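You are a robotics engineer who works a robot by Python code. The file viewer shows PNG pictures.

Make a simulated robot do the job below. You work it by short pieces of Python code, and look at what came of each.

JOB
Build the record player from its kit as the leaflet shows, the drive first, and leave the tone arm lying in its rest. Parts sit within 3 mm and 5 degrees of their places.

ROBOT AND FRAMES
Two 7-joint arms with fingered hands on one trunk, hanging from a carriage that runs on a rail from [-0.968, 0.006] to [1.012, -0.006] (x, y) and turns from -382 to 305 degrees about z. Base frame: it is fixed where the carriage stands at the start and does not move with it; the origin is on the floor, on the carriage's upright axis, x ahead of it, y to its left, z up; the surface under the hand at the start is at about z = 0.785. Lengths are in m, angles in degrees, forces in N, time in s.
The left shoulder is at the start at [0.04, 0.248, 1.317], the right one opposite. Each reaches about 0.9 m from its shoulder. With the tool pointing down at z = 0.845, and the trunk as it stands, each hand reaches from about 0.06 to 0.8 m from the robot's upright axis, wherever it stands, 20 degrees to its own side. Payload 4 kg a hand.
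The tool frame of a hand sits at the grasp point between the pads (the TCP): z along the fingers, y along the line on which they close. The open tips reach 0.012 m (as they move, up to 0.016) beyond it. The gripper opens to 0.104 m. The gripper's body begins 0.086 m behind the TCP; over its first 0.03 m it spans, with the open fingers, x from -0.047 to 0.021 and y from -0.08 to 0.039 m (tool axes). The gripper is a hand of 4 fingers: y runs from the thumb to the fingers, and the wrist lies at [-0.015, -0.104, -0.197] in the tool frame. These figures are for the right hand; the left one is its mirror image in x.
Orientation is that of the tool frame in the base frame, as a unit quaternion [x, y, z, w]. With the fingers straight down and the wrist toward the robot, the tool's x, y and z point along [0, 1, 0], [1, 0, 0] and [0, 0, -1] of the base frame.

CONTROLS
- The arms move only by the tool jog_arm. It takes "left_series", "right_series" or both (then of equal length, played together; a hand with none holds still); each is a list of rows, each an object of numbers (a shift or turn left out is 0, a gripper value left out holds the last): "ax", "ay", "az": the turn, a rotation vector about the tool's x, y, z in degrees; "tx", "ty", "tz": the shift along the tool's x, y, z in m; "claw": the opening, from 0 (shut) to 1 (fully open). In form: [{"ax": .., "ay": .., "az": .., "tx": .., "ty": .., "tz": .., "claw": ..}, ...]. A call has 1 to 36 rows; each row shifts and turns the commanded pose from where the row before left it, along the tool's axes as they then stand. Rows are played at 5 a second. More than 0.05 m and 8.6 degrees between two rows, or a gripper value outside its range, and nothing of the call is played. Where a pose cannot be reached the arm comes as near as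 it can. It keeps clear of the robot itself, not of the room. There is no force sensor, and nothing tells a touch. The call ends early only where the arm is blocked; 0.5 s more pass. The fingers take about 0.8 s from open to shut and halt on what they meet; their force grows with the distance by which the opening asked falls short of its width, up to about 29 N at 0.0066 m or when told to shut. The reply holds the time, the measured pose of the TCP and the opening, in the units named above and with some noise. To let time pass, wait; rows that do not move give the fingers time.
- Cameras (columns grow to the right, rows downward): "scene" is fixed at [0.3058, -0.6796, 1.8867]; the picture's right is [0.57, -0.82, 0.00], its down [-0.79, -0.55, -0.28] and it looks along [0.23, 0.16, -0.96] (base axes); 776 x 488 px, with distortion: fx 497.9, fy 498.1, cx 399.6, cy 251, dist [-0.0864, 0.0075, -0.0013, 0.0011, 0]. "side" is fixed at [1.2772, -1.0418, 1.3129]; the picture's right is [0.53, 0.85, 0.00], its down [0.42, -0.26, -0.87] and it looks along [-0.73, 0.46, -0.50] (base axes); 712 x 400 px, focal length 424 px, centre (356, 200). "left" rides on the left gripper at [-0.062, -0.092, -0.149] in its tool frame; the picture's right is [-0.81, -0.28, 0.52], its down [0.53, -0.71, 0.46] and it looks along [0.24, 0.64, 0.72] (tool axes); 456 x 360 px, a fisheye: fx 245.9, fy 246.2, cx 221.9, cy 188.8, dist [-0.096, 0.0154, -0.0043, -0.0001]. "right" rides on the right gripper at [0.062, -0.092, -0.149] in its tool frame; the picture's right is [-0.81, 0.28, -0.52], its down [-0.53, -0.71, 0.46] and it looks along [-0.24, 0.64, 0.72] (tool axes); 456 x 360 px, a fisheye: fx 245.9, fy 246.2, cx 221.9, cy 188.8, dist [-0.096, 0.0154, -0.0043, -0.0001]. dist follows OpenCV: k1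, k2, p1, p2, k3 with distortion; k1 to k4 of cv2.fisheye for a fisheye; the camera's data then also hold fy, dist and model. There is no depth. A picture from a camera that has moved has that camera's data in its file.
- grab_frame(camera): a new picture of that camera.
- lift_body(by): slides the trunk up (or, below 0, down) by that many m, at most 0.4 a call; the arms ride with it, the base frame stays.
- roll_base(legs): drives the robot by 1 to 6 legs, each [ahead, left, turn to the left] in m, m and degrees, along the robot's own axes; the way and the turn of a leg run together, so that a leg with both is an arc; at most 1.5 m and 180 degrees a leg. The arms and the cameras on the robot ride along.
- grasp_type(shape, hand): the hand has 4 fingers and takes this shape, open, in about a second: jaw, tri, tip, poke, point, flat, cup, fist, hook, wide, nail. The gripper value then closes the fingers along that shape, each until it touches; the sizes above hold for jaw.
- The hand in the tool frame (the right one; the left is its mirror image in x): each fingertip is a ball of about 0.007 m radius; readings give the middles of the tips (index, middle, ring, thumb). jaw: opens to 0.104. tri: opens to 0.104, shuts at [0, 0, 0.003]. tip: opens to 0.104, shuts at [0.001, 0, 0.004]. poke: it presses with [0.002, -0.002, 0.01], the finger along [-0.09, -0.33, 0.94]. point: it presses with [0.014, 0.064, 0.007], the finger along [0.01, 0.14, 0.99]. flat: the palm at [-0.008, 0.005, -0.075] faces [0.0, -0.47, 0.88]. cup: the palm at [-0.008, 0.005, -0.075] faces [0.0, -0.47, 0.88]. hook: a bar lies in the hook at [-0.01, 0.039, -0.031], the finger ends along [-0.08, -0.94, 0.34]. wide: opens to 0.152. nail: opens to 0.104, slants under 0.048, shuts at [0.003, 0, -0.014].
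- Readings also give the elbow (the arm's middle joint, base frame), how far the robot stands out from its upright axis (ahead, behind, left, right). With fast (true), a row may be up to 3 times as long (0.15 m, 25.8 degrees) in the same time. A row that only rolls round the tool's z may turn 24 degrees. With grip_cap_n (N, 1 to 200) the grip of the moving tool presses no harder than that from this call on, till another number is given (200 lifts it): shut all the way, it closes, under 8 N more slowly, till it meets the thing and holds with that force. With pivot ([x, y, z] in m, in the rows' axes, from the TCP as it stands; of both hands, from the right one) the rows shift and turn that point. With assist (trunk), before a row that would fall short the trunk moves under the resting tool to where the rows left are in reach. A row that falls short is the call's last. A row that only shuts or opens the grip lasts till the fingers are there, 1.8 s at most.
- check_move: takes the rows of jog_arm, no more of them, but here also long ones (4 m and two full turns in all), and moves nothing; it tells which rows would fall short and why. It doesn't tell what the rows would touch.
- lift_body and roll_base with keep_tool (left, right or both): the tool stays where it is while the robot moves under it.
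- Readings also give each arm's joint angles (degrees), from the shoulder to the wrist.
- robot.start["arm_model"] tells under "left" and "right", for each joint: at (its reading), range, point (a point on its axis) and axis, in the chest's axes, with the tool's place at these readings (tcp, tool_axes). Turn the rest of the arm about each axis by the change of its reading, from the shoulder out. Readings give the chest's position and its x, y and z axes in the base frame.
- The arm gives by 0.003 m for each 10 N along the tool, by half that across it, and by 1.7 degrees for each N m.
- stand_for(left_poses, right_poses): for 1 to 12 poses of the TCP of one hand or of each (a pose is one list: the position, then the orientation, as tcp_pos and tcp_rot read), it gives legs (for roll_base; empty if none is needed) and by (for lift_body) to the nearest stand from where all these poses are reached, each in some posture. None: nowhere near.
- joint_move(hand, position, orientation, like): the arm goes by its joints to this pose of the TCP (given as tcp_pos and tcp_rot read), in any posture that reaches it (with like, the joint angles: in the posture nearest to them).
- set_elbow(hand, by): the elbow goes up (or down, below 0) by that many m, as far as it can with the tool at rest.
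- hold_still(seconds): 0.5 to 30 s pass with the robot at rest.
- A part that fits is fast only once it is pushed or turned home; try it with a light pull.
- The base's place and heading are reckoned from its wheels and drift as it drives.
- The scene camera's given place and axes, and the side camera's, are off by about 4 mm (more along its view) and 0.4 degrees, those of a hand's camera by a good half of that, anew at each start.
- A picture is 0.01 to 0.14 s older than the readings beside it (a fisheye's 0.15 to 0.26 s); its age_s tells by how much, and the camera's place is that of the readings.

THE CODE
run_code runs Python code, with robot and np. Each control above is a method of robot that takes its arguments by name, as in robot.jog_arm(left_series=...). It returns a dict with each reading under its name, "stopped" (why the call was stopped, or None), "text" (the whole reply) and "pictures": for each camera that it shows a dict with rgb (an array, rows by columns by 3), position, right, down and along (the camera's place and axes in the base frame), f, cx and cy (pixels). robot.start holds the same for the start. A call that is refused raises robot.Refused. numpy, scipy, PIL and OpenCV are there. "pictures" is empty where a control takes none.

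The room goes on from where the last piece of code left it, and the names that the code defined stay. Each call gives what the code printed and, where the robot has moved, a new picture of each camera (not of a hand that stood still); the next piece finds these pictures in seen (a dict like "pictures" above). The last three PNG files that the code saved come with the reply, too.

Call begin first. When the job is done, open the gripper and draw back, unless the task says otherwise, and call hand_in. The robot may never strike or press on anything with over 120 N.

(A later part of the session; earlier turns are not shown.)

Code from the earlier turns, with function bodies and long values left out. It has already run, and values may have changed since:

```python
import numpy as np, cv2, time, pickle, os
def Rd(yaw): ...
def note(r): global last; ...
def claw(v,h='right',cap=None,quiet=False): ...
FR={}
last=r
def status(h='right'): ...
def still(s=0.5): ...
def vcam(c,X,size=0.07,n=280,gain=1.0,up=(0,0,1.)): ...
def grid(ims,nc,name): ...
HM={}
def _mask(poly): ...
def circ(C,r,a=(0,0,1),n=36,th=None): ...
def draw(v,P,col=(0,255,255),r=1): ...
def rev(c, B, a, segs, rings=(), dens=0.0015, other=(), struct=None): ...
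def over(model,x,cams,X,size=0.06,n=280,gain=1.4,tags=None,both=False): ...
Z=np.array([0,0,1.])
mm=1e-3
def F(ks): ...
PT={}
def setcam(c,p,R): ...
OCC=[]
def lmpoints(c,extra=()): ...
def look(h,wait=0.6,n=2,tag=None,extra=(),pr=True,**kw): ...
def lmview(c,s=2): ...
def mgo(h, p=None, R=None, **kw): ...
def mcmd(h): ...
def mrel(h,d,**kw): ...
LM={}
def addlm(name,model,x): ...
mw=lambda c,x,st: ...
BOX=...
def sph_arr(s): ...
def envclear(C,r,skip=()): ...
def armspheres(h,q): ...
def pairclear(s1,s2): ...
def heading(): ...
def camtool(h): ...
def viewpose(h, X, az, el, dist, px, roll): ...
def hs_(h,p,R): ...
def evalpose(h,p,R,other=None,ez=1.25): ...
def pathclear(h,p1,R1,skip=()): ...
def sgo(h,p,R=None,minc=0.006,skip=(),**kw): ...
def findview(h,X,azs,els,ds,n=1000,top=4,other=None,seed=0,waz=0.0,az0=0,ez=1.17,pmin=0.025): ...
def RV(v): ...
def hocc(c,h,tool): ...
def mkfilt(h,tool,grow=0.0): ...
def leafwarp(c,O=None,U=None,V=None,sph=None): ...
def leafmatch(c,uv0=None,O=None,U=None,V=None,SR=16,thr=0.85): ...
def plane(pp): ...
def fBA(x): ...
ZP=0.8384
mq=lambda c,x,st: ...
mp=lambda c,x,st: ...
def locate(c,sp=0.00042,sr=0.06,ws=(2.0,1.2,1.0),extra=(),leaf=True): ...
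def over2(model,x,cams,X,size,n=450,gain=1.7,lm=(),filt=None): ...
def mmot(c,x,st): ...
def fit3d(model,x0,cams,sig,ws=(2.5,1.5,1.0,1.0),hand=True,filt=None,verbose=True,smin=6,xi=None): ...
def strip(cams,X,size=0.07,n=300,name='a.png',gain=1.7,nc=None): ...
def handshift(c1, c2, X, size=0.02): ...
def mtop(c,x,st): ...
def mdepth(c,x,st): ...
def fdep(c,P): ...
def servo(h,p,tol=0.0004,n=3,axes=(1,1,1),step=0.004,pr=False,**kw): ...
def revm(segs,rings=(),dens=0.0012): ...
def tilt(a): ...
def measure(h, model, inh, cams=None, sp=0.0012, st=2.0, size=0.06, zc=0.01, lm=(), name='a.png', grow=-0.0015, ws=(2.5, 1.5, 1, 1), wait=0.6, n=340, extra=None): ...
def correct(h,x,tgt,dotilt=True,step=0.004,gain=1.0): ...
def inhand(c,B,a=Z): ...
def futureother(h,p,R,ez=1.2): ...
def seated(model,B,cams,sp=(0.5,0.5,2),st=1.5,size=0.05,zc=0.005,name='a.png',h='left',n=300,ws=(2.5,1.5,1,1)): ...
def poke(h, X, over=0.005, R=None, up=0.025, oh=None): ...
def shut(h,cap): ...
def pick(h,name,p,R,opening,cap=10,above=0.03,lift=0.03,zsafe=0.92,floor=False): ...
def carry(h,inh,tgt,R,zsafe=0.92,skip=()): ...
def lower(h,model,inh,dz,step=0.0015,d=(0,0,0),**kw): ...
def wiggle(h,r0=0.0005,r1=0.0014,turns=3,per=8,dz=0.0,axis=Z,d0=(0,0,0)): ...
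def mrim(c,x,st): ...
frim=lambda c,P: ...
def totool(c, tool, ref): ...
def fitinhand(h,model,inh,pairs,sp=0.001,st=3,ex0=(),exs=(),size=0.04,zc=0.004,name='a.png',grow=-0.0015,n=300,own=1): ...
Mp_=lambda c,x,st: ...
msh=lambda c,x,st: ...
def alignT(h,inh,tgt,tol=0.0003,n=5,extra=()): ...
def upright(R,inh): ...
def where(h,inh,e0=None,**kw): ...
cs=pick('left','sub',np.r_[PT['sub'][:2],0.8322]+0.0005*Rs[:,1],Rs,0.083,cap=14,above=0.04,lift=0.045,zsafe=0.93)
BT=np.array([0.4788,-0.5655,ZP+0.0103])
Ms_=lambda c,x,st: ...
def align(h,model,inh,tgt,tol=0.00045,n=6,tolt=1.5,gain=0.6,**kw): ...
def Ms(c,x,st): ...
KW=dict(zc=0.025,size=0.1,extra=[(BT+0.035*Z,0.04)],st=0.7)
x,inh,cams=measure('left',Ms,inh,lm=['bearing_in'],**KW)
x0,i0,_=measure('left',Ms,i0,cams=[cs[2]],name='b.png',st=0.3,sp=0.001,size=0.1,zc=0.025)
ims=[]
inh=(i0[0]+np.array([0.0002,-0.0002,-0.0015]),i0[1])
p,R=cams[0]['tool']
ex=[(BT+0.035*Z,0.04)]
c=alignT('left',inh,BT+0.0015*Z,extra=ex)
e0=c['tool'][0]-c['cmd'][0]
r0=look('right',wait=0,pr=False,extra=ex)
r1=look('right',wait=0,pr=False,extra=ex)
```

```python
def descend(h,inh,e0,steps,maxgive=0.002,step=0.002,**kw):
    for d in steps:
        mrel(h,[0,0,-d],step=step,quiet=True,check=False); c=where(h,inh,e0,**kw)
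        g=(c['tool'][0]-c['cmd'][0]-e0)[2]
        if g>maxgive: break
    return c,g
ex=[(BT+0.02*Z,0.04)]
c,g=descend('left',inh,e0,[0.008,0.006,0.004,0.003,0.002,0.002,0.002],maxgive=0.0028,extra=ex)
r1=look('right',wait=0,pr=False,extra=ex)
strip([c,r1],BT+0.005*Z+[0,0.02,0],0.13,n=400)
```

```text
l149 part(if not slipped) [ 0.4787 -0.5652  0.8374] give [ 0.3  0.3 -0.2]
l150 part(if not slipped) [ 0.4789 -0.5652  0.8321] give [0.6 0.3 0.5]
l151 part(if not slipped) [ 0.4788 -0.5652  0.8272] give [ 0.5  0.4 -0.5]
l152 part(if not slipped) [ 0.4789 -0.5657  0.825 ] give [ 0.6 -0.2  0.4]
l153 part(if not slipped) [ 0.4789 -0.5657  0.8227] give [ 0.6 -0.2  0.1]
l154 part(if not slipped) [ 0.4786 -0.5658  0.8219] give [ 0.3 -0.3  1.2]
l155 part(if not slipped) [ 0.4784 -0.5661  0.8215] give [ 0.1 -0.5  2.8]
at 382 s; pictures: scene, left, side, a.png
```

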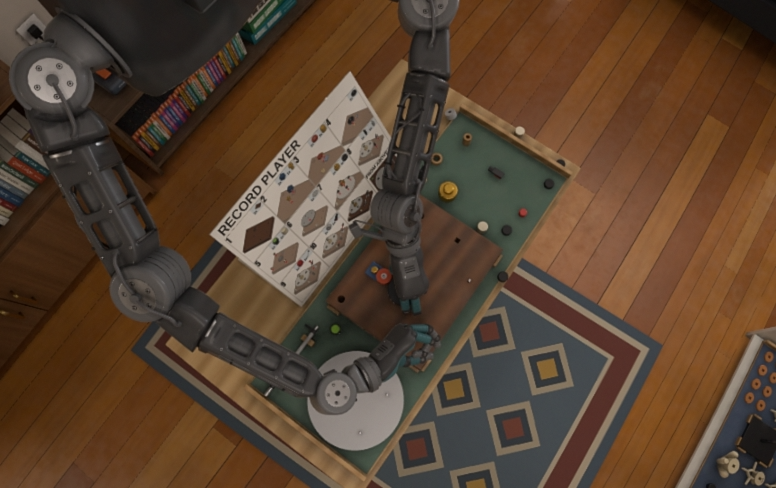

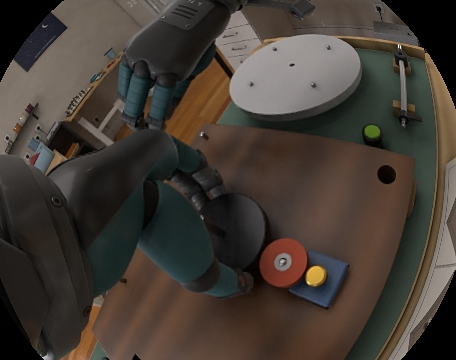

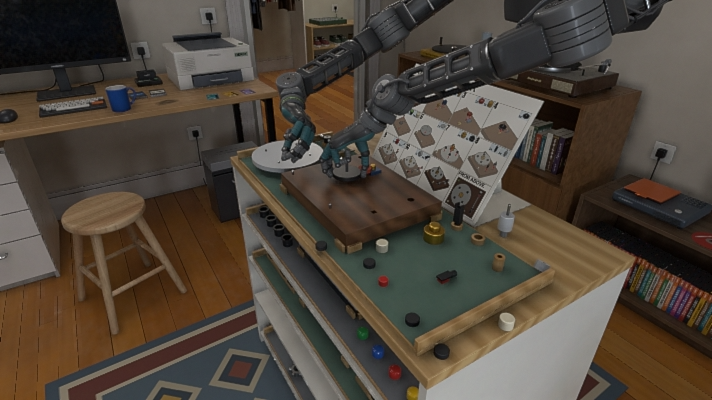

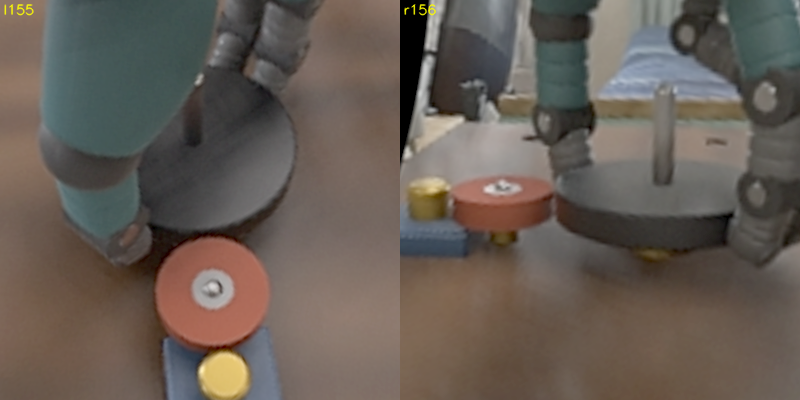

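```python
mrel('left',[0,0,-0.0015],step=0.001,quiet=True,check=False); still(0.5); mrel('left',[0,0,0.0035],step=0.002,quiet=True,check=False)
claw(0.78,'left',cap=10,quiet=True); mrel('left',[0,0,0.06],step=0.01,quiet=True)
LM.pop('bearing_in'); ex=[(BT+0.005*Z,0.036)]
cl=look('left',extra=ex); cr=look('right',wait=0,extra=ex)
Msd=revm([(0,0.0105,0.0346),(0.0105,0.041,0.0033)],dens=0.001)
xsd=seated(Msd,BT,[cl,cr],size=0.1,zc=0.015,name=None,st=0.5)
addlm('sub_in',revm([(0,0.0105,0.0346)]),np.r_[BT[:2],xsd[2],0,0]); OCC[:]=[(BT+0.025*Z,0.006),(BT+0.035*Z,0.006)]
BOX['spindle']=(0.473,0.485,-0.571,-0.560,0.89)
Ml=lambda c,x,st: rev(c,x[:3],Z,[(-x[4],0,x[3]),(-x[6],-x[4],x[5])],[(0,x[7])],struct=st)
ks='C3 C4 C5 C6 r6 l36 l155'; PT['lamp']=fit3d(Ml,[0.3335,-0.4885,0.817,0.011,0.009,0.0076,0.022,0.0085],F(ks),[2*mm]*3+[1.5*mm]*5,ws=(3,2,1.5,1,1)); print(PT['lamp'])
ims=over(Ml,PT['lamp'],F(ks)[:6],PT['lamp'][:3]-0.008*Z,0.05,n=230,gain=1.8)
ims+=[vcam(FR[k],X_,0.08,230,1.8)['rgb'] for X_,k in [([0.31,-0.457,0.825],'C3'),([0.31,-0.457,0.825],'C4'),([0.31,-0.457,0.825],'C5'),([0.31,-0.457,0.825],'r6'),([0.175,-0.457,0.825],'C5'),([0.175,-0.457,0.825],'C6')]]
grid(ims,6,'a.png')
```

```text
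l157 tool [ 0.4802 -0.5654  0.9169] -cmd [1.25 1.52 0.25] [0.1  0.15 0.1 ] -avg [ 0.58 -0.14  0.16] q (455, 5, 0.1)
r158 tool [ 0.4039 -0.6823  0.8983] -cmd [-0.79  1.4  -2.55] [ 0.24  0.02 -0.14] -avg [0.32 0.14 0.67] q (499, 0, 0.1)
seated [ 0.4787 -0.5658  0.8495] d [-0.07 -0.29  0.76] tilt [0.  0.1]
  fit n [101, 118, 111, 106, 105, 107, 102] med 0.23
[ 0.3287 -0.4898  0.8167  0.0088  0.0012  0.0051  0.0229  0.0088]
at 387 s; pictures: scene, left, side, a.png
```

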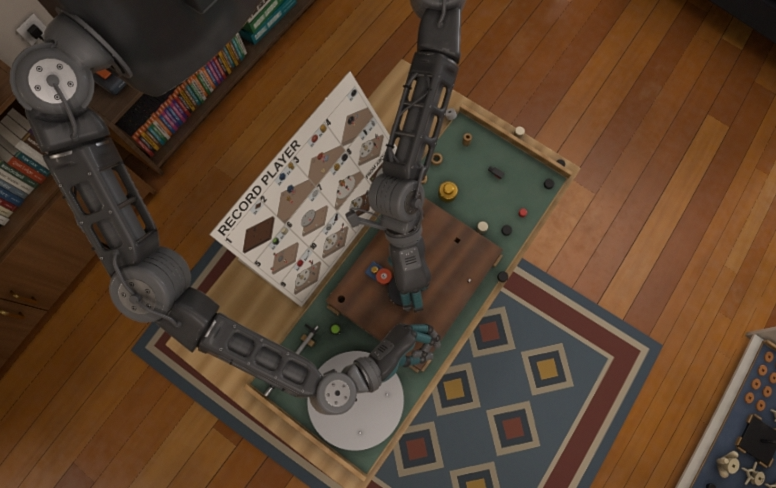

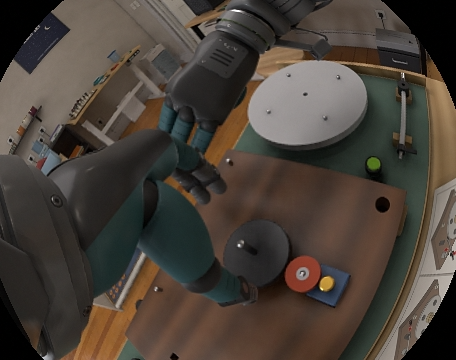

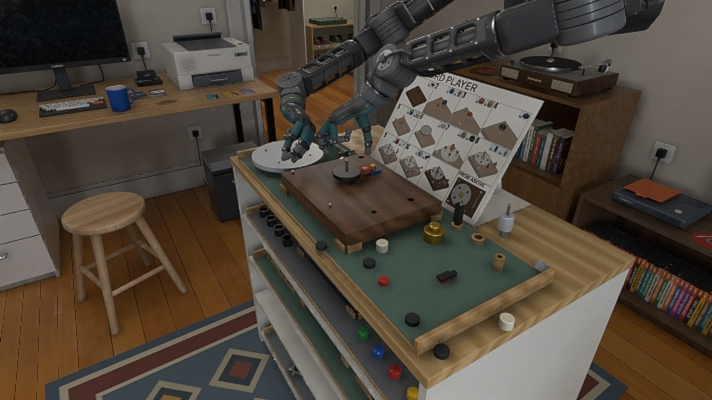

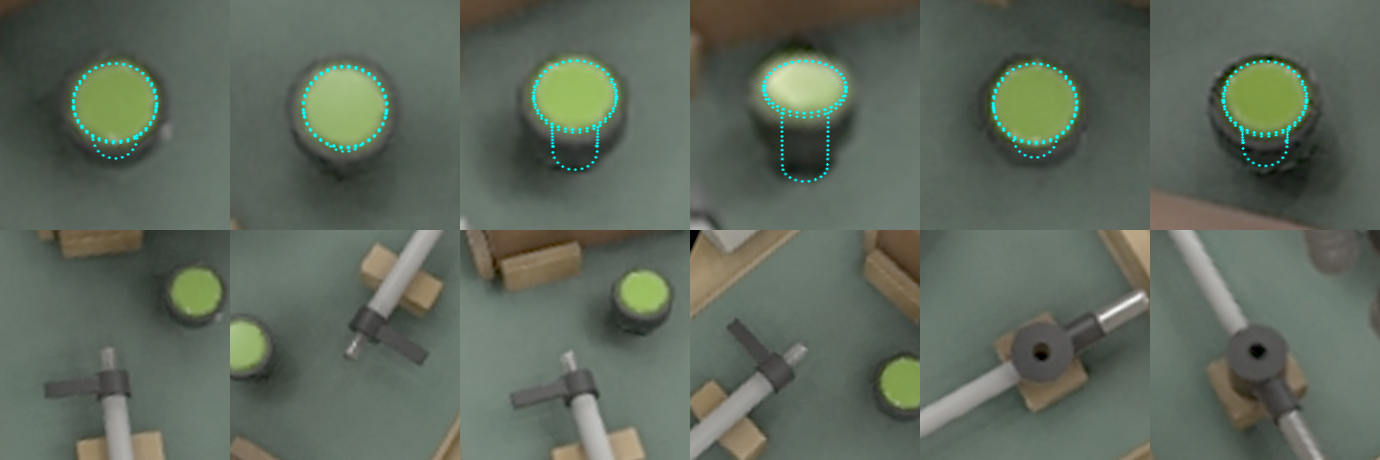

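```python
sgo('left',[0.60,-0.58,0.93],Rd(-140),claw=0.1,quiet=True)
sgo('right',[0.34,-0.60,0.92],Rd(-50),quiet=True)
Rl=Rd(-105); LB=np.array([0.3287,-0.4898,0.795])
cs=pick('right','lamp',np.r_[LB[:2],0.8155]+0.001*Rl[:,1],Rl,0.036,cap=8,above=0.04,lift=0.04)
Mlens=lambda c,x,st:(*circ(x[:3]+0.0217*(RV([x[3],x[4],0])@Z),0.0088,RV([x[3],x[4],0])@Z),1)
inh=inhand(cs[0],LB)
x,i0,_=measure('right',Mlens,inh,cams=[cs[0]],name=None,st=0.1,sp=0.0005)
x,i1,_=measure('right',Mlens,inh,cams=[cs[2]],name=None,st=0.1,sp=0.001)
strip(cs,lambda c:c['tool'][0]-0.008*Z,0.06)
HL=np.r_[PT['hole_tl'][:2],ZP]
V=findview('left',HL+0.008*Z,(130,200),(18,40),(0.16,0.28),n=1500,other=futureother('right',HL+0.012*Z,Rd(-80)),pmin=0.02,ez=1.2)
print([pathclear('left',*v) for v in V])
```

```text
r161 servo err [-0.7  -0.55 -0.58] (611, 0, 0.11)
r162 tool [ 0.328  -0.4899  0.8162] -cmd [0.15 2.4  0.12] [ 0.53  0.12 -0.26] -avg [0.37 0.95 0.51] q (613, 0, 0.12)
shut 0.0154 [[0.0092, 0.015, 0.0039], [-0.009, 0.0136, 0.0037], [-0.0252, -0.0044, -0.0661], [0.0004, -0.0178, 0.0031]]
R t 403.8 pos [ 0.3293 -0.4927  0.8563] err [ 1.4 -0.4  0.3] rot [ 0.2  0.1 -0.2] w 0.0152 q [63, 58, -101, 111, 21, -60, 94] chz 1.3156 elbz 1.2206 clr 0.118 
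w 0.0152 [[0.0092, 0.015, 0.0039], [-0.009, 0.0136, 0.0037], [-0.0252, -0.0044, -0.0661], [0.0004, -0.0178, 0.0031]]
  fit n [26] med 0.2
r162 part [ 0.3288 -0.4896  0.7949] tilt [-0. -0.] in hand [ 0.7 -0.3 21.3] tool-cmd [0.1 2.4 0.1] [(613, 0, 0.12)]
  fit n [30] med 0.3
r164 part [ 0.3311 -0.4913  0.8361] tilt [-0.  0.] in hand [ 2.4  0.2 20.4] tool-cmd [0.9 1.7 0.4] [(633, 1, 0.11)]
  future [ 54.  59. -94. 114.  18. -49.  73.] 0.0
0 az 200 el 33 d 0.164 [381.  78.] 32 [ 0.4477 -0.5915  0.9265] env 0.024 pair 0.03 [  68.    8. -112.   80.  -28.  -42.   67.] [ 0.86 -0.35  1.18]
1 az 182 el 20 d 0.211 [340. 106.] 44 [ 0.4374 -0.569   0.9301] env 0.025 pair 0.025 [  71.   13. -116.   74.   80.   26.  -51.] [ 0.89 -0.35  1.2 ]
2 az 164 el 30 d 0.195 [334.  78.] 31 [ 0.3903 -0.602   0.9058] env 0.032 pair 0.029 [  71.   -2. -114.   49.   13.   20.   21.] [ 0.81 -0.35  1.2 ]
3 az 172 el 39 d 0.175 [380. 136.] 16 [ 0.3815 -0.5921  0.8983] env 0.023 pair 0.03 [  71.   -3. -115.   51.   22.   14.   34.] [ 0.8  -0.35  1.2 ]
[(np.float64(0.024), 'spindle', np.float64(0.037)), (np.float64(0.025), 'spindle', np.float64(0.052)), (np.float64(0.019), 'spindle', np.float64(0.034)), (np.float64(0.012), 'spindle', np.float64(0.029))]
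at 404 s; pictures: scene, right, left, side, a.png
```

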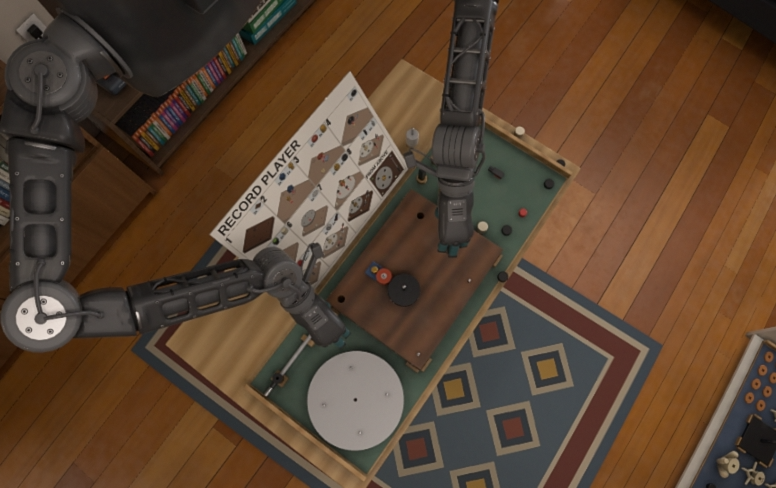

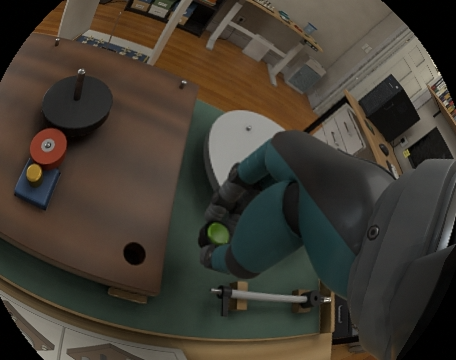

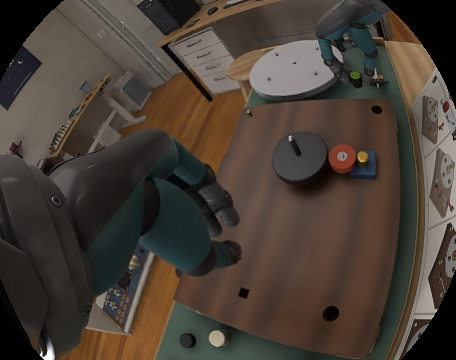

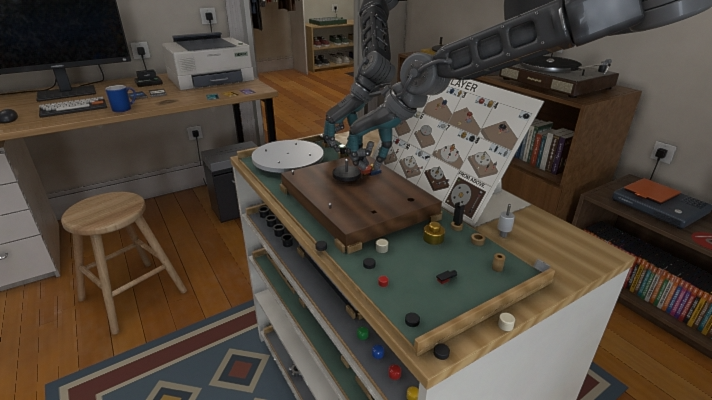

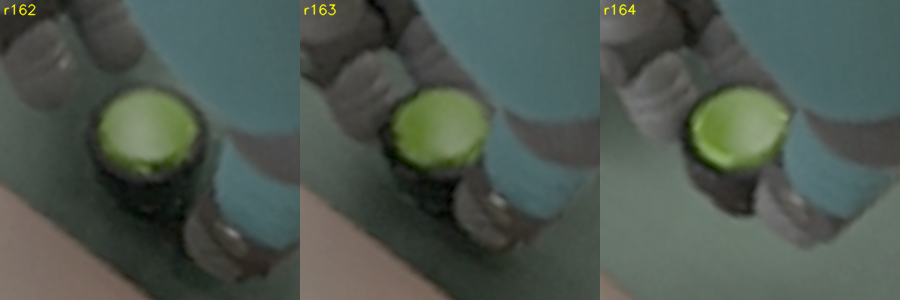

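```python
mgo('right',np.r_[mcmd('right')[0][:2],0.885],quiet=True)
sgo('left',V[1][0]+[0.01,0,0.0],V[1][1])
R=Rd(-80); inh=(i1[0],i1[1]); sgo('right',HL+0.022*Z-R@inh[0],R,quiet=True,minc=0.003); mgo('right',HL+0.008*Z-R@inh[0],step=0.008)
def Mlamp(c,x,st):
    a=RV([x[3],x[4],0])@Z
    if c['cam']=='right': return (*circ(x[:3]+0.0217*a,0.0088,a),1)
    return rev(c,x[:3],a,[(0,0.012,0.0077),(0.012,0.021,0.012)],[(0.0217,0.0088)],dens=0.001,struct=st)
x,inh,cams=measure('right',Mlamp,inh,zc=0.008,size=0.05,lm=['hole_tl'],st=2.5)
```

```text
L t 407.5 pos [ 0.4482 -0.5679  0.9304] err [0.8 1.1 0.3] rot [ 0.1 -0.   0.1] w 0.0134 q [46, 18, -79, 75, -11, 12, 10] chz 1.3196 elbz 1.1001 clr 0.120 
R t 409.6 pos [ 0.3864 -0.4649  0.8667] err [ 1.7  0.4 -0.1] rot [ 0.2  0.1 -0. ] w 0.0154 q [66, 59, -106, 116, 20, -48, 78] chz 1.3166 elbz 1.2325 clr 0.104 
  fit n [31, 155] med 0.22
r165 part [ 0.3876 -0.4629  0.8469] tilt [-1.3  0.2] in hand [ 2.6 -0.4 19.7] tool-cmd [ 0.4  1.4 -0.1] [(573, 18, 0.09), (489, 3, 0.09)]
at 410 s; pictures: scene, right, left, side, a.png
```

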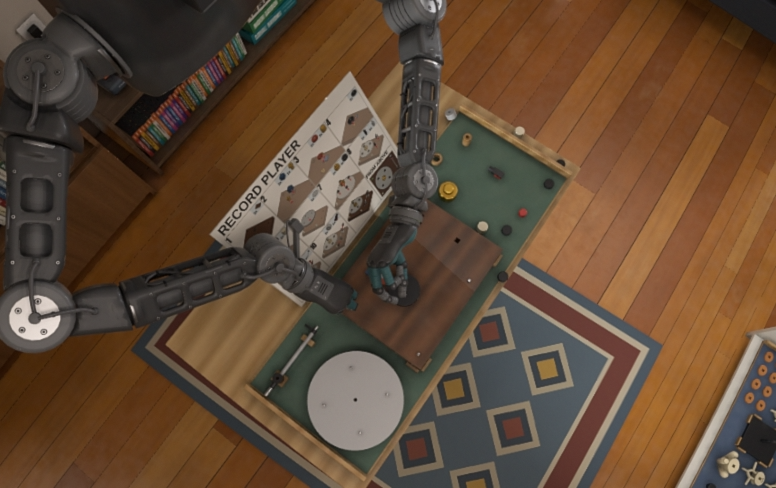

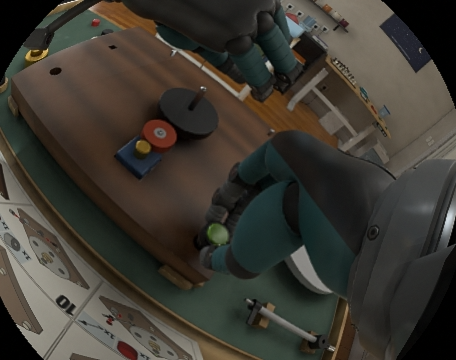

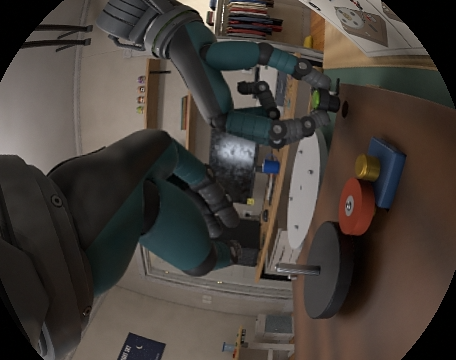

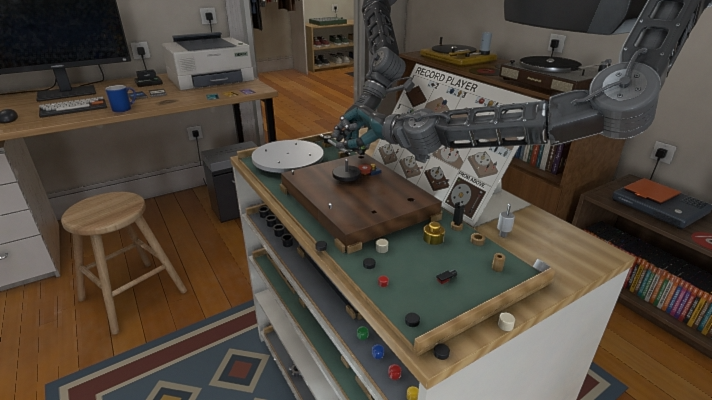

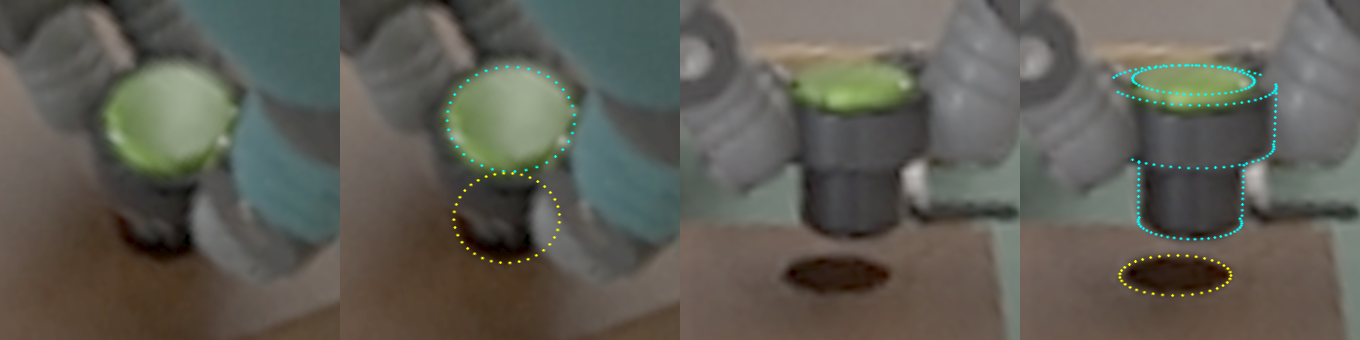

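```python
correct('right',x,HL+0.002*Z,dotilt=False)
x,inh,cams=align('right',Mlamp,inh,HL+0.0018*Z,zc=0.008,size=0.05,st=1.0,name=None,tolt=2.5)
e0=cams[0]['tool'][0]-cams[0]['cmd'][0]
wiggle('right',r0=0.0003,r1=0.0008,dz=0.005,turns=2)
c=where('right',inh,e0); g=(c['tool'][0]-c['cmd'][0]-e0)[2]
if g<0.0015:
    c,g=descend('right',inh,e0,[0.004,0.003],maxgive=0.0015)
    o1=look('left',wait=0,pr=False)
    claw(0.36,'right',cap=10,quiet=True); mrel('right',[0,0,0.035],step=0.008,quiet=True)
    o2=look('left',pr=False); strip([o1,o2],HL+0.008*Z,0.05)
```

```text
fit n [33, 147] med 0.23
r167 part [ 0.3862 -0.4649  0.8397] tilt [-1.1  0.3] in hand [ 2.6 -0.7 19.7] tool-cmd [-0.5  1.5 -0.9] [(584, 17, 0.09), (459, 3, 0.09)]
  fit n [34, 147] med 0.28
r169 part [ 0.3877 -0.4652  0.8409] tilt [-1.6  0.6] in hand [ 2.6 -0.6 19.5] tool-cmd [ 0.4  1.4 -0.4] [(586, 18, 0.1), (467, 3, 0.09)]
  fit n [33, 132] med 0.36
r171 part [ 0.3876 -0.4651  0.8395] tilt [-1.1  0.9] in hand [ 2.5 -0.6 19.7] tool-cmd [ 0.7  1.4 -0.8] [(582, 17, 0.09), (467, 3, 0.08)]
   ok [ 0.37  0.02 -0.67]
r173 part(if not slipped) [ 0.3878 -0.4655  0.8354] give [ 0.3 -0.4  0.9]
r174 part(if not slipped) [ 0.3873 -0.4655  0.8318] give [-0.3 -0.5  1.3]
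r175 part(if not slipped) [ 0.3874 -0.4658  0.8316] give [-0.2 -0.7  4.1]
at 424 s; pictures: scene, right, side, a.png
```

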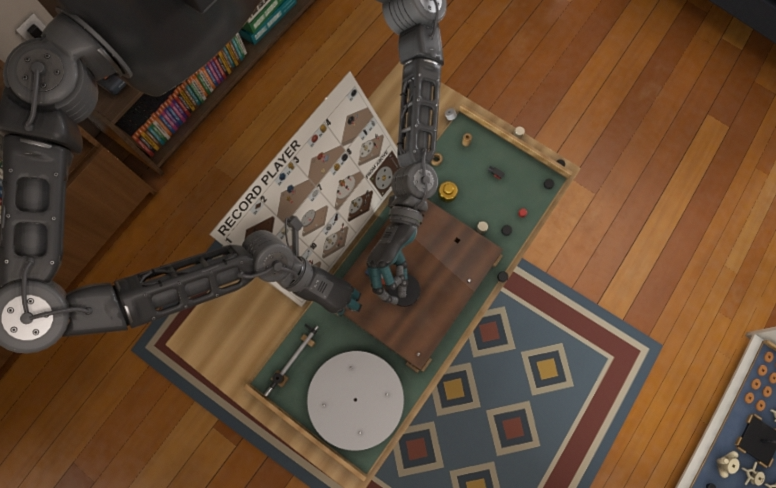

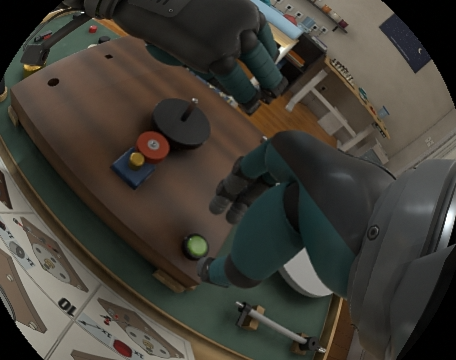

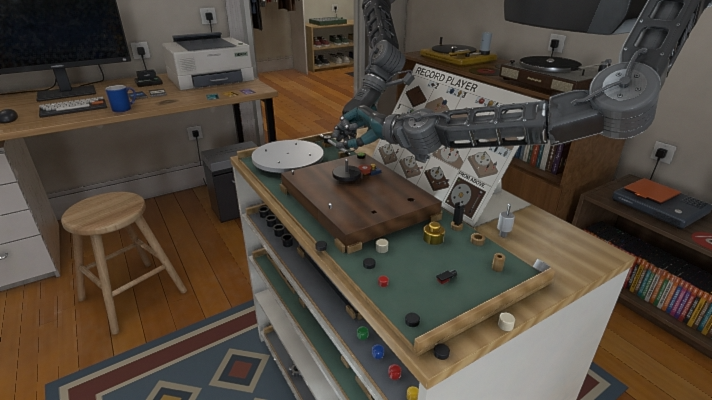

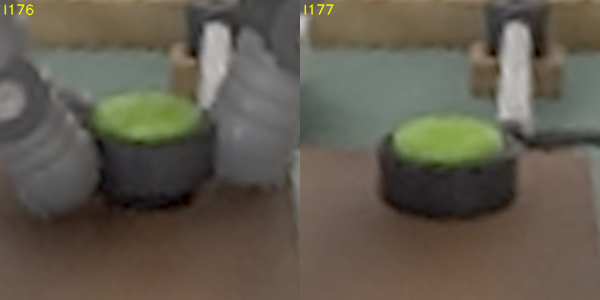

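```python
mrel('right',[0,0,0.01],quiet=True); note(robot.grasp_type(shape='poke',hand='right')); R=mcmd('right')[1]
o=poke('right',HL+0.0102*Z+0.002*R[:,1],over=0.005,oh='left')
LM.pop('hole_tl'); o2=look('left',pr=False); c=look('right',wait=0,pr=False)
Mlamp2=revm([(0,0.009,0.012)],[(0.0097,0.0088)])
xl=seated(Mlamp2,HL,[o2,c],name=None,h='right',st=0.7)
addlm('lamp_in',lambda c,x,st:(*circ(x,0.0088),1),xl[:3]+0.0097*Z)
sgo('right',[0.30,-0.58,0.93],Rd(-60),quiet=True)
sgo('left',[0.62,-0.56,0.95],Rd(-120),quiet=True); status('left')
Rk=Rd(-90); KB=np.r_[PT['knobB'][:2],0.785]
cs=pick('left','knobB',np.r_[KB[:2],0.7985]+0.0015*Rk[:,1],Rk,0.036,cap=10,above=0.04,lift=0.045)
Mk=revm([(0,0.0174,0.0118)],dens=0.001)
x,i0,_=measure('left',Mk,inhand(cs[0],KB),cams=[cs[0]],name=None,st=0.1,sp=0.0005)
x,i1,_=measure('left',Mk,i0,cams=[cs[2]],name=None,st=0.5,sp=0.001)
grid([vcam(c,HL+0.008*Z,0.05,300,1.7)['rgb'] for c in(o,o2)]+[vcam(c,c['tool'][0]-0.006*Z,0.06,300,1.5)['rgb'] for c in cs],5,'a.png')
```

```text
press: tool-p [-0.3 -3.  -0.4] give [-0.3 -3.   4.6] [0.0031, -0.0033, 0.0017]
seated [ 0.3872 -0.4651  0.8391] d [0.07 0.02 0.75] tilt [-0.  1.]
L t 437.9 pos [ 0.62   -0.5572  0.9496] err [ 0.   2.8 -0.4] rot [ 0.3  0.1 -0. ] w 0.0134 q [57, 32, -77, 98, 39, -59, 41] chz 1.3214 elbz 1.1718 clr 0.203 
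l185 servo err [ 0.44 -0.12 -0.21] (431, 0, 0.11)
l186 tool [ 0.9807 -0.5666  0.7982] -cmd [ 1.14  0.77 -0.03] [ 0.29  0.1  -0.16] -avg [ 0.21 -0.04  0.73] q (418, 0, 0.1)
shut 0.0169 [[-0.009, 0.0141, 0.0037], [0.0086, 0.012, 0.0039], [0.0255, -0.0048, -0.0644], [-0.0013, -0.0188, 0.0023]]
L t 451.0 pos [ 0.9811 -0.565   0.8433] err [1.6 2.3 0.1] rot [ 0.3  0.1 -0. ] w 0.0168 q [42, 63, -72, 90, 38, -36, 49] chz 1.3193 elbz 1.1987 clr 0.304 
w 0.0167 [[-0.009, 0.0141, 0.0037], [0.0086, 0.012, 0.0039], [0.025, -0.0046, -0.0658], [0.0005, -0.0187, 0.0033]]
  fit n [84] med 0.15
l186 part [ 0.9801 -0.5646  0.7847] tilt [-0. -0.] in hand [-0.5 -1.9 13.5] tool-cmd [ 1.1  0.8 -0. ] [(418, 0, 0.1)]
  fit n [67] med 0.15
l188 part [ 0.9805 -0.564   0.8293] tilt [ 0.2 -0.5] in hand [-0.4 -2.  13.4] tool-cmd [ 1.4  1.3 -0.5] [(485, 0, 0.08)]
at 452 s; pictures: scene, right, left, side, a.png
```

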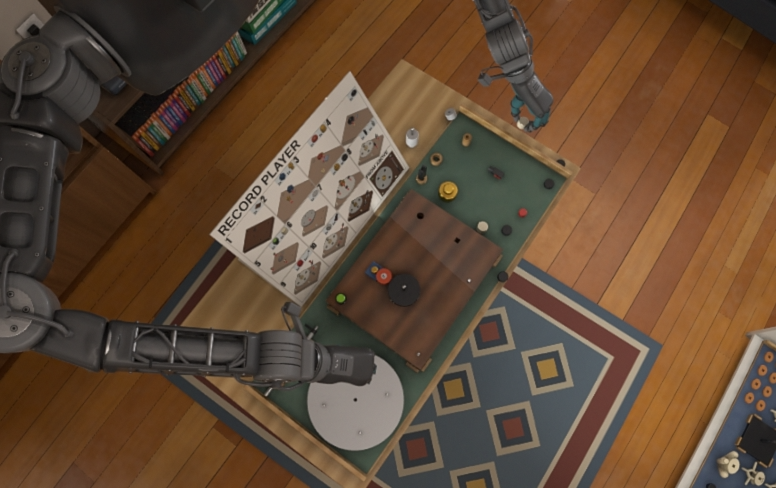

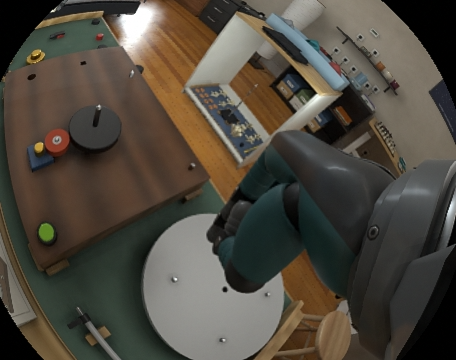

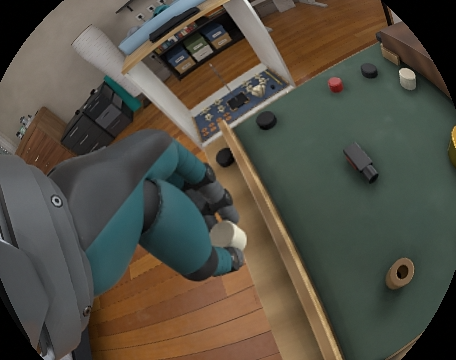

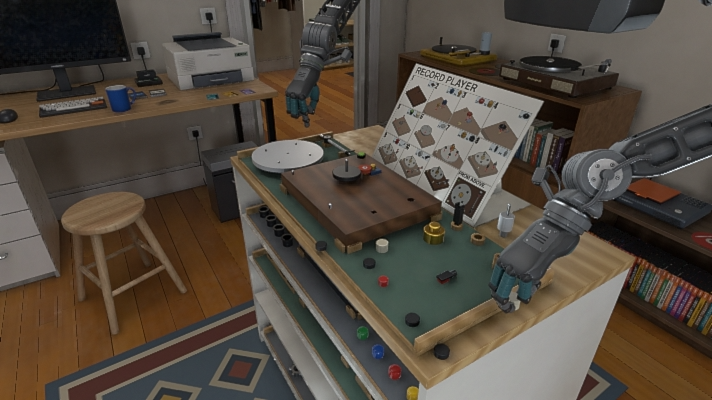

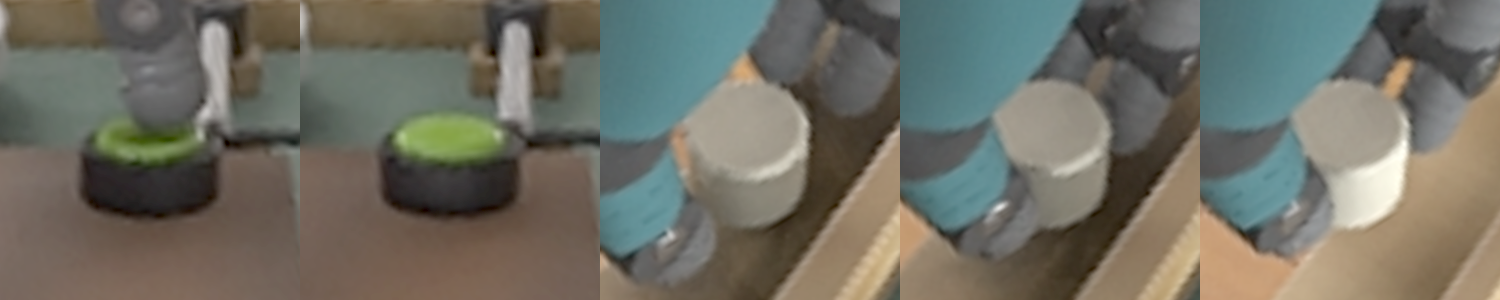

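```python
inh=i1; PA=np.r_[PT['pinA'][:2],ZP+0.011]
V=findview('right',PA,(-50,0),(15,40),(0.16,0.30),n=2500,other=futureother('left',PA+0.005*Z,Rd(-110)),pmin=0.02)
print([pathclear('right',*v) for v in V])
```

```text
future [  70.    8. -103.   54.   51.  -37.   52.] 0.0
0 az -31 el 20 d 0.199 [ 78. 169.] -27 [ 0.5055 -0.7371  0.9234] env 0.025 pair 0.031 [  63.   22. -103.   44.   49.   39.    3.] [ 0.25 -0.31  1.17]
1 az -31 el 28 d 0.174 [94. 77.] -35 [ 0.4899 -0.7699  0.9148] env 0.02 pair 0.029 [ 56.  22. -80.  54.  89.   6. -70.] [ 0.25 -0.3   1.15]
2 az -28 el 23 d 0.191 [137.  72.] -40 [ 0.4864 -0.7617  0.9004] env 0.033 pair 0.026 [ 61.  23. -92.  52.  41.   7. -19.] [ 0.25 -0.31  1.17]
3 az -39 el 18 d 0.208 [ 82. 135.] -16 [ 0.4598 -0.7268  0.8937] env 0.02 pair 0.064 [  61.   30. -103.   59.   87.   28.  -26.] [ 0.21 -0.29  1.17]
[(np.float64(0.025), 'plinth', np.float64(0.426)), (np.float64(0.02), 'spindle', np.float64(0.416)), (np.float64(0.033), 'spindle', np.float64(0.418)), (np.float64(0.02), 'plinth', np.float64(0.444))]
at 452 s; pictures: none, as the robot has not moved
```

```python
HM['right']=np.maximum(HM['right'],_mask([(215,250),(220,290),(245,298),(300,270),(300,240)])); HM['left']=np.maximum(HM['left'],_mask([(230,250),(224,290),(200,298),(145,270),(145,240)]))
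VA=V[3]; sgo('right',*VA)
carry('left',inh,PA+0.008*Z,Rd(-118))
x,inh2,cams=measure('left',Mk,inh,zc=0.002,size=0.05,lm=['pinA'],st=0.7,sp=0.0005); print((inh2[0]-inh[0])*1e3)
```

```text
R t 453.5 pos [ 0.4592 -0.7274  0.8915] err [-0.6 -0.6 -2.2] rot [0.1 0.3 0.1] w 0.0001 q [36, 24, -50, 58, -1, 12, 23] chz 1.3194 elbz 1.0839 clr 0.089 
L t 458.3 pos [ 0.5794 -0.6689  0.8696] err [ 1.7  0.9 -1.2] rot [-0.1  0.1 -0.1] w 0.0168 q [58, 10, -77, 56, 44, -44, 26] chz 1.3166 elbz 1.1526 clr 0.174 
  fit n [58, 84] med 0.28
l189 part [ 0.5795 -0.6664  0.8578] tilt [-0.4 -1.6] in hand [-0.2 -2.  12.3] tool-cmd [ 1.   1.6 -0.7] [(330, 0, 0.1), (112, 0, 0.1)]
[ 0.2157 -0.012  -1.0702]
at 459 s; pictures: scene, right, left, side, a.png
```

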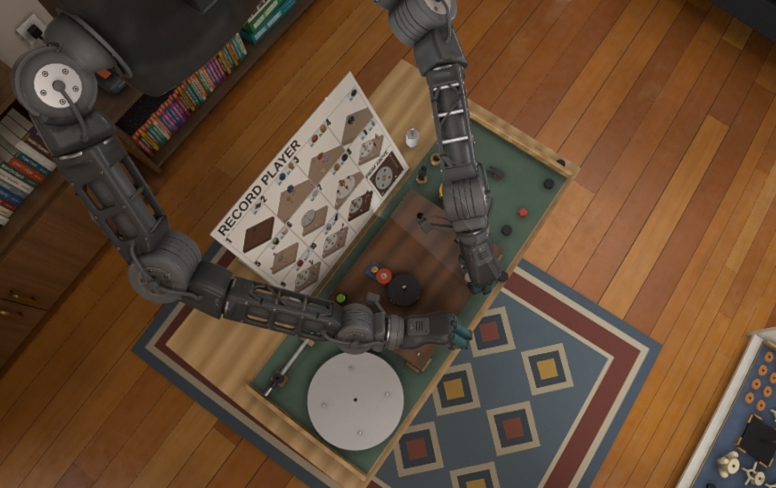

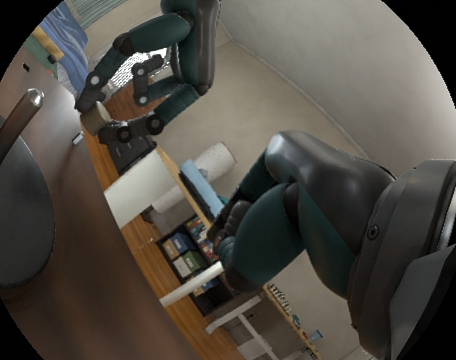

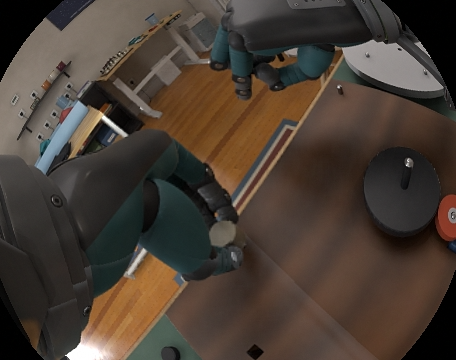

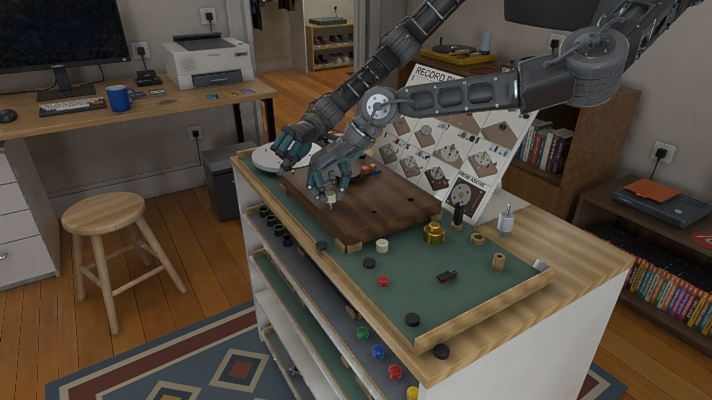

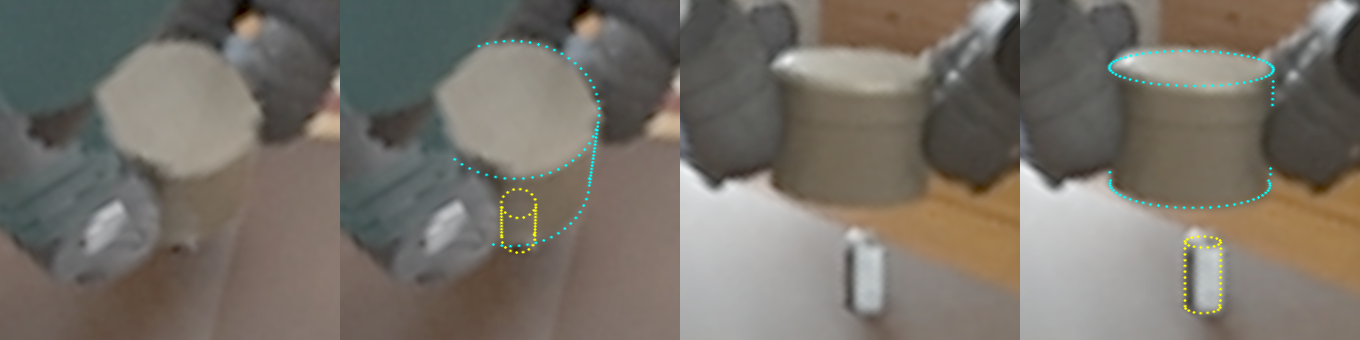

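```python
def elbow(h,zmin=1.19):
    z=last[h+'_elbow'][2]
    if z<zmin-0.01:
        r=note(robot.set_elbow(hand=h,by=float(zmin-z))); status(h)
elbow('right',1.17)
inh=(np.r_[(inh[0][:2]+inh2[0][:2])/2,inh2[0][2]],inh[1])
def insert(h,inh,top,depth,extra=(),pre=0.0015,dzw=0.0045,r1=0.001):
    # align over 'top', circle in; returns e0 and whether it went in
    p,R=mcmd(h); c=look(h,pr=False,extra=extra); e=np.asarray(top)+(pre+0.001)*Z-(c['tool'][0]+c['tool'][1]@inh[0]); mrel(h,e,step=0.004,quiet=True,check=False)
    c=alignT(h,inh,np.asarray(top)+pre*Z,extra=extra); e0=c['tool'][0]-c['cmd'][0]
    err=(c['tool'][0]+c['tool'][1]@inh[0]-top)*[1,1,0]
    wiggle(h,r0=0.0003,r1=r1,dz=dzw,d0=-0.5*err)
    c2=where(h,inh,e0,extra=extra); g=(c2['tool'][0]-c2['cmd'][0]-e0)[2]
    return e0,g<0.0014,c,c2
e0,ok,c,c2=insert('left',inh,PA,0.011)
print(ok,handshift(c,c2,c['tool'][0]+c['tool'][1]@(inh[0]+0.0174*inh[1]),0.008))
if ok: c,g=descend('left',inh,e0,[0.004,0.003,0.002,0.002],maxgive=0.0025)
o=look('right',wait=0,pr=False); strip([o],PA,0.05)
```

```text
R t 461.3 pos [ 0.4581 -0.7283  0.8938] err [-1.7 -1.5  0.1] rot [ 0.1  0.1 -0. ] w 0.0001 q [62, 30, -103, 60, 87, 27, -26] chz 1.3149 elbz 1.1687 clr 0.162 
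l194 align err [-0.02 -0.   -0.07] tilt [-0.3 -0.4] (285, 0, 0.09)
l195 part(if not slipped) [ 0.5781 -0.668   0.8458] give [-0.2 -0.1 -0.5]
True (array([ 0. , -0.4]), 0.98)
l196 part(if not slipped) [ 0.5783 -0.6679  0.8419] give [-0.   0.  -0.4]
l197 part(if not slipped) [ 0.5785 -0.6683  0.839 ] give [ 0.2 -0.4 -0.4]
l198 part(if not slipped) [ 0.5783 -0.6685  0.8388] give [ 0.1 -0.6  1.5]
l199 part(if not slipped) [ 0.5782 -0.6687  0.8388] give [-0.  -0.8  3.5]
at 475 s; pictures: scene, left, side, a.png
```

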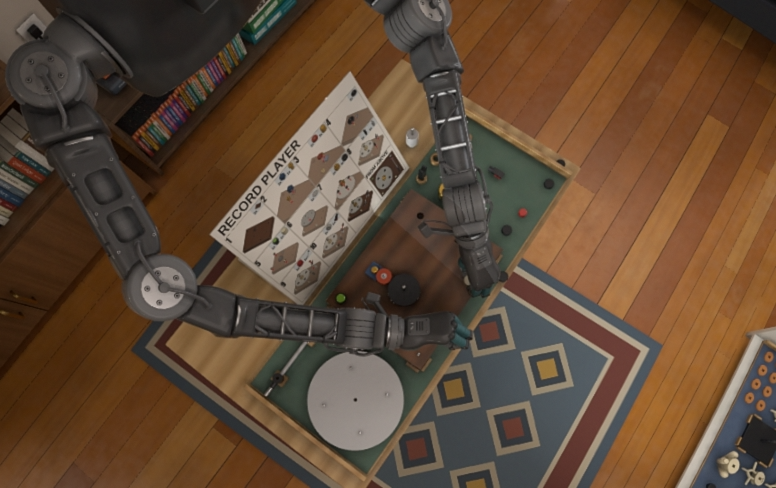

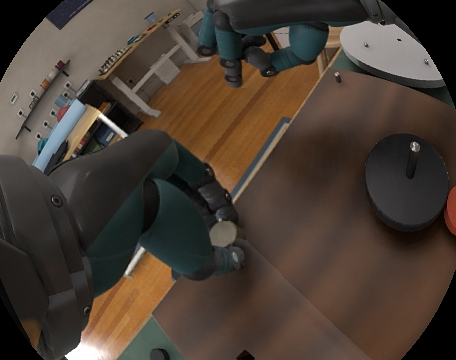

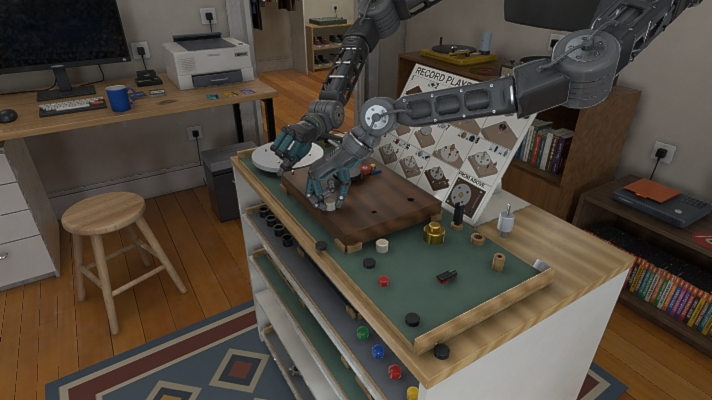

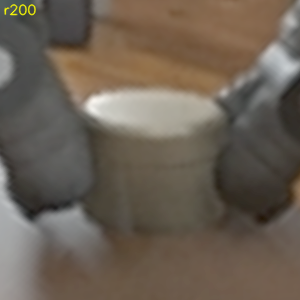

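```python
def release(h,opening,up=0.04,back=0.0025):
    mrel(h,[0,0,back],step=0.002,quiet=True,check=False); claw(opening/0.104,h,cap=10,quiet=True); mrel(h,[0,0,up],step=0.008,quiet=True)
def presshome(h,X,over=0.005,oh=None,fwd=0.002):
    note(robot.grasp_type(shape='poke',hand=h)); R=mcmd(h)[1]
    o=poke(h,np.asarray(X)+fwd*R[:,1],over=over,oh=oh); mrel(h,[0,0,0.012],quiet=True); return o
LM.pop('pinA'); release('left',0.036,0.045)
o=presshome('left',np.r_[PA[:2],ZP+0.018],oh='right')
ex=[(PA,0.014)]; cl=look('left',extra=ex,pr=False); cr=look('right',wait=0,extra=ex,pr=False)
xk=seated(Mk,np.r_[PA[:2],ZP],[cl,cr],name=None,st=0.7); addlm('knob1_in',Mk,np.r_[xk[:3],0,0])
note(robot.grasp_type(shape='tri',hand='left'))
sgo('right',[0.36,-0.64,0.93],Rd(-60),quiet=True); elbow('right',1.22); elbow('left',1.22)
Rk=Rd(-90); KA=np.r_[PT['knobA'][:2],0.795]
cs=pick('left','knobA',np.r_[KA[:2],0.8095]+0.002*Rk[:,1],Rk,0.036,cap=10,above=0.045,lift=0.06)
x,i0,_=measure('left',Mk,inhand(cs[0],KA),cams=[cs[0]],name=None,st=0.1,sp=0.0005)
x,i1,_=measure('left',Mk,i0,cams=[cs[2]],name=None,st=0.5,sp=0.001)
grid([vcam(c,PA,0.05,300,1.7)['rgb'] for c in(o,cr)]+[vcam(c,c['tool'][0]-0.006*Z,0.06,300,1.5)['rgb'] for c in cs],5,'a.png')
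```

```text
press: tool-p [-1.3 -2.5 -1.5] give [-1.3 -2.5  3.5] [-0.0034, -0.0025, 0.0011]
seated [ 0.5784 -0.6681  0.8387] d [ 0.14 -0.18  0.34] tilt [-0.2 -0.6]
R t 493.9 pos [ 0.3616 -0.6393  0.9288] err [ 1.6  0.7 -1.2] rot [ 0.1  0.3 -0.2] w 0.0001 q [66, 47, -84, 81, 71, -40, 6] chz 1.315 elbz 1.2205 clr 0.238 
L t 495.4 pos [ 0.5805 -0.6642  0.9053] err [-0.4  3.7 -1.9] rot [ 0.1 -0.  -0.1] w 0.0972 q [73, 14, -98, 63, 57, -40, 38] chz 1.3147 elbz 1.2139 clr 0.231 
l208 servo err [-0.19 -0.57 -0.56] (228, 0, 0.09)
l209 tool [ 0.7132 -0.6248  0.8105] -cmd [ 1.63  2.42 -0.65] [ 0.09 -0.1  -0.13] -avg [0.35 0.01 0.07] q (230, 0, 0.09)
shut 0.019 [[-0.0079, 0.0153, 0.0044], [0.0077, 0.0142, 0.0043], [0.0253, -0.0055, -0.0646], [-0.0012, -0.0168, 0.002]]
L t 510.0 pos [ 0.7127 -0.6249  0.8696] err [ 1.1  2.3 -1.5] rot [ 0.1  0.  -0.1] w 0.019 q [68, 31, -99, 83, 34, -54, 77] chz 1.316 elbz 1.202 clr 0.226 
w 0.019 [[-0.0079, 0.0153, 0.0044], [0.0077, 0.0142, 0.0043], [0.0253, -0.0055, -0.0646], [-0.0012, -0.0168, 0.002]]
  fit n [113] med 0.22
l209 part [ 0.712  -0.6238  0.7948] tilt [-0. -0.] in hand [-1.2 -1.  15.6] tool-cmd [ 1.6  2.4 -0.6] [(230, 0, 0.09)]
  fit n [68] med 0.12
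l211 part [ 0.7122 -0.6254  0.8542] tilt [-0.1  0.1] in hand [-1.4 -0.3 15.6] tool-cmd [ 2.   1.4 -1.3] [(342, 0, 0.09)]
at 511 s; pictures: scene, right, left, side, a.png
```

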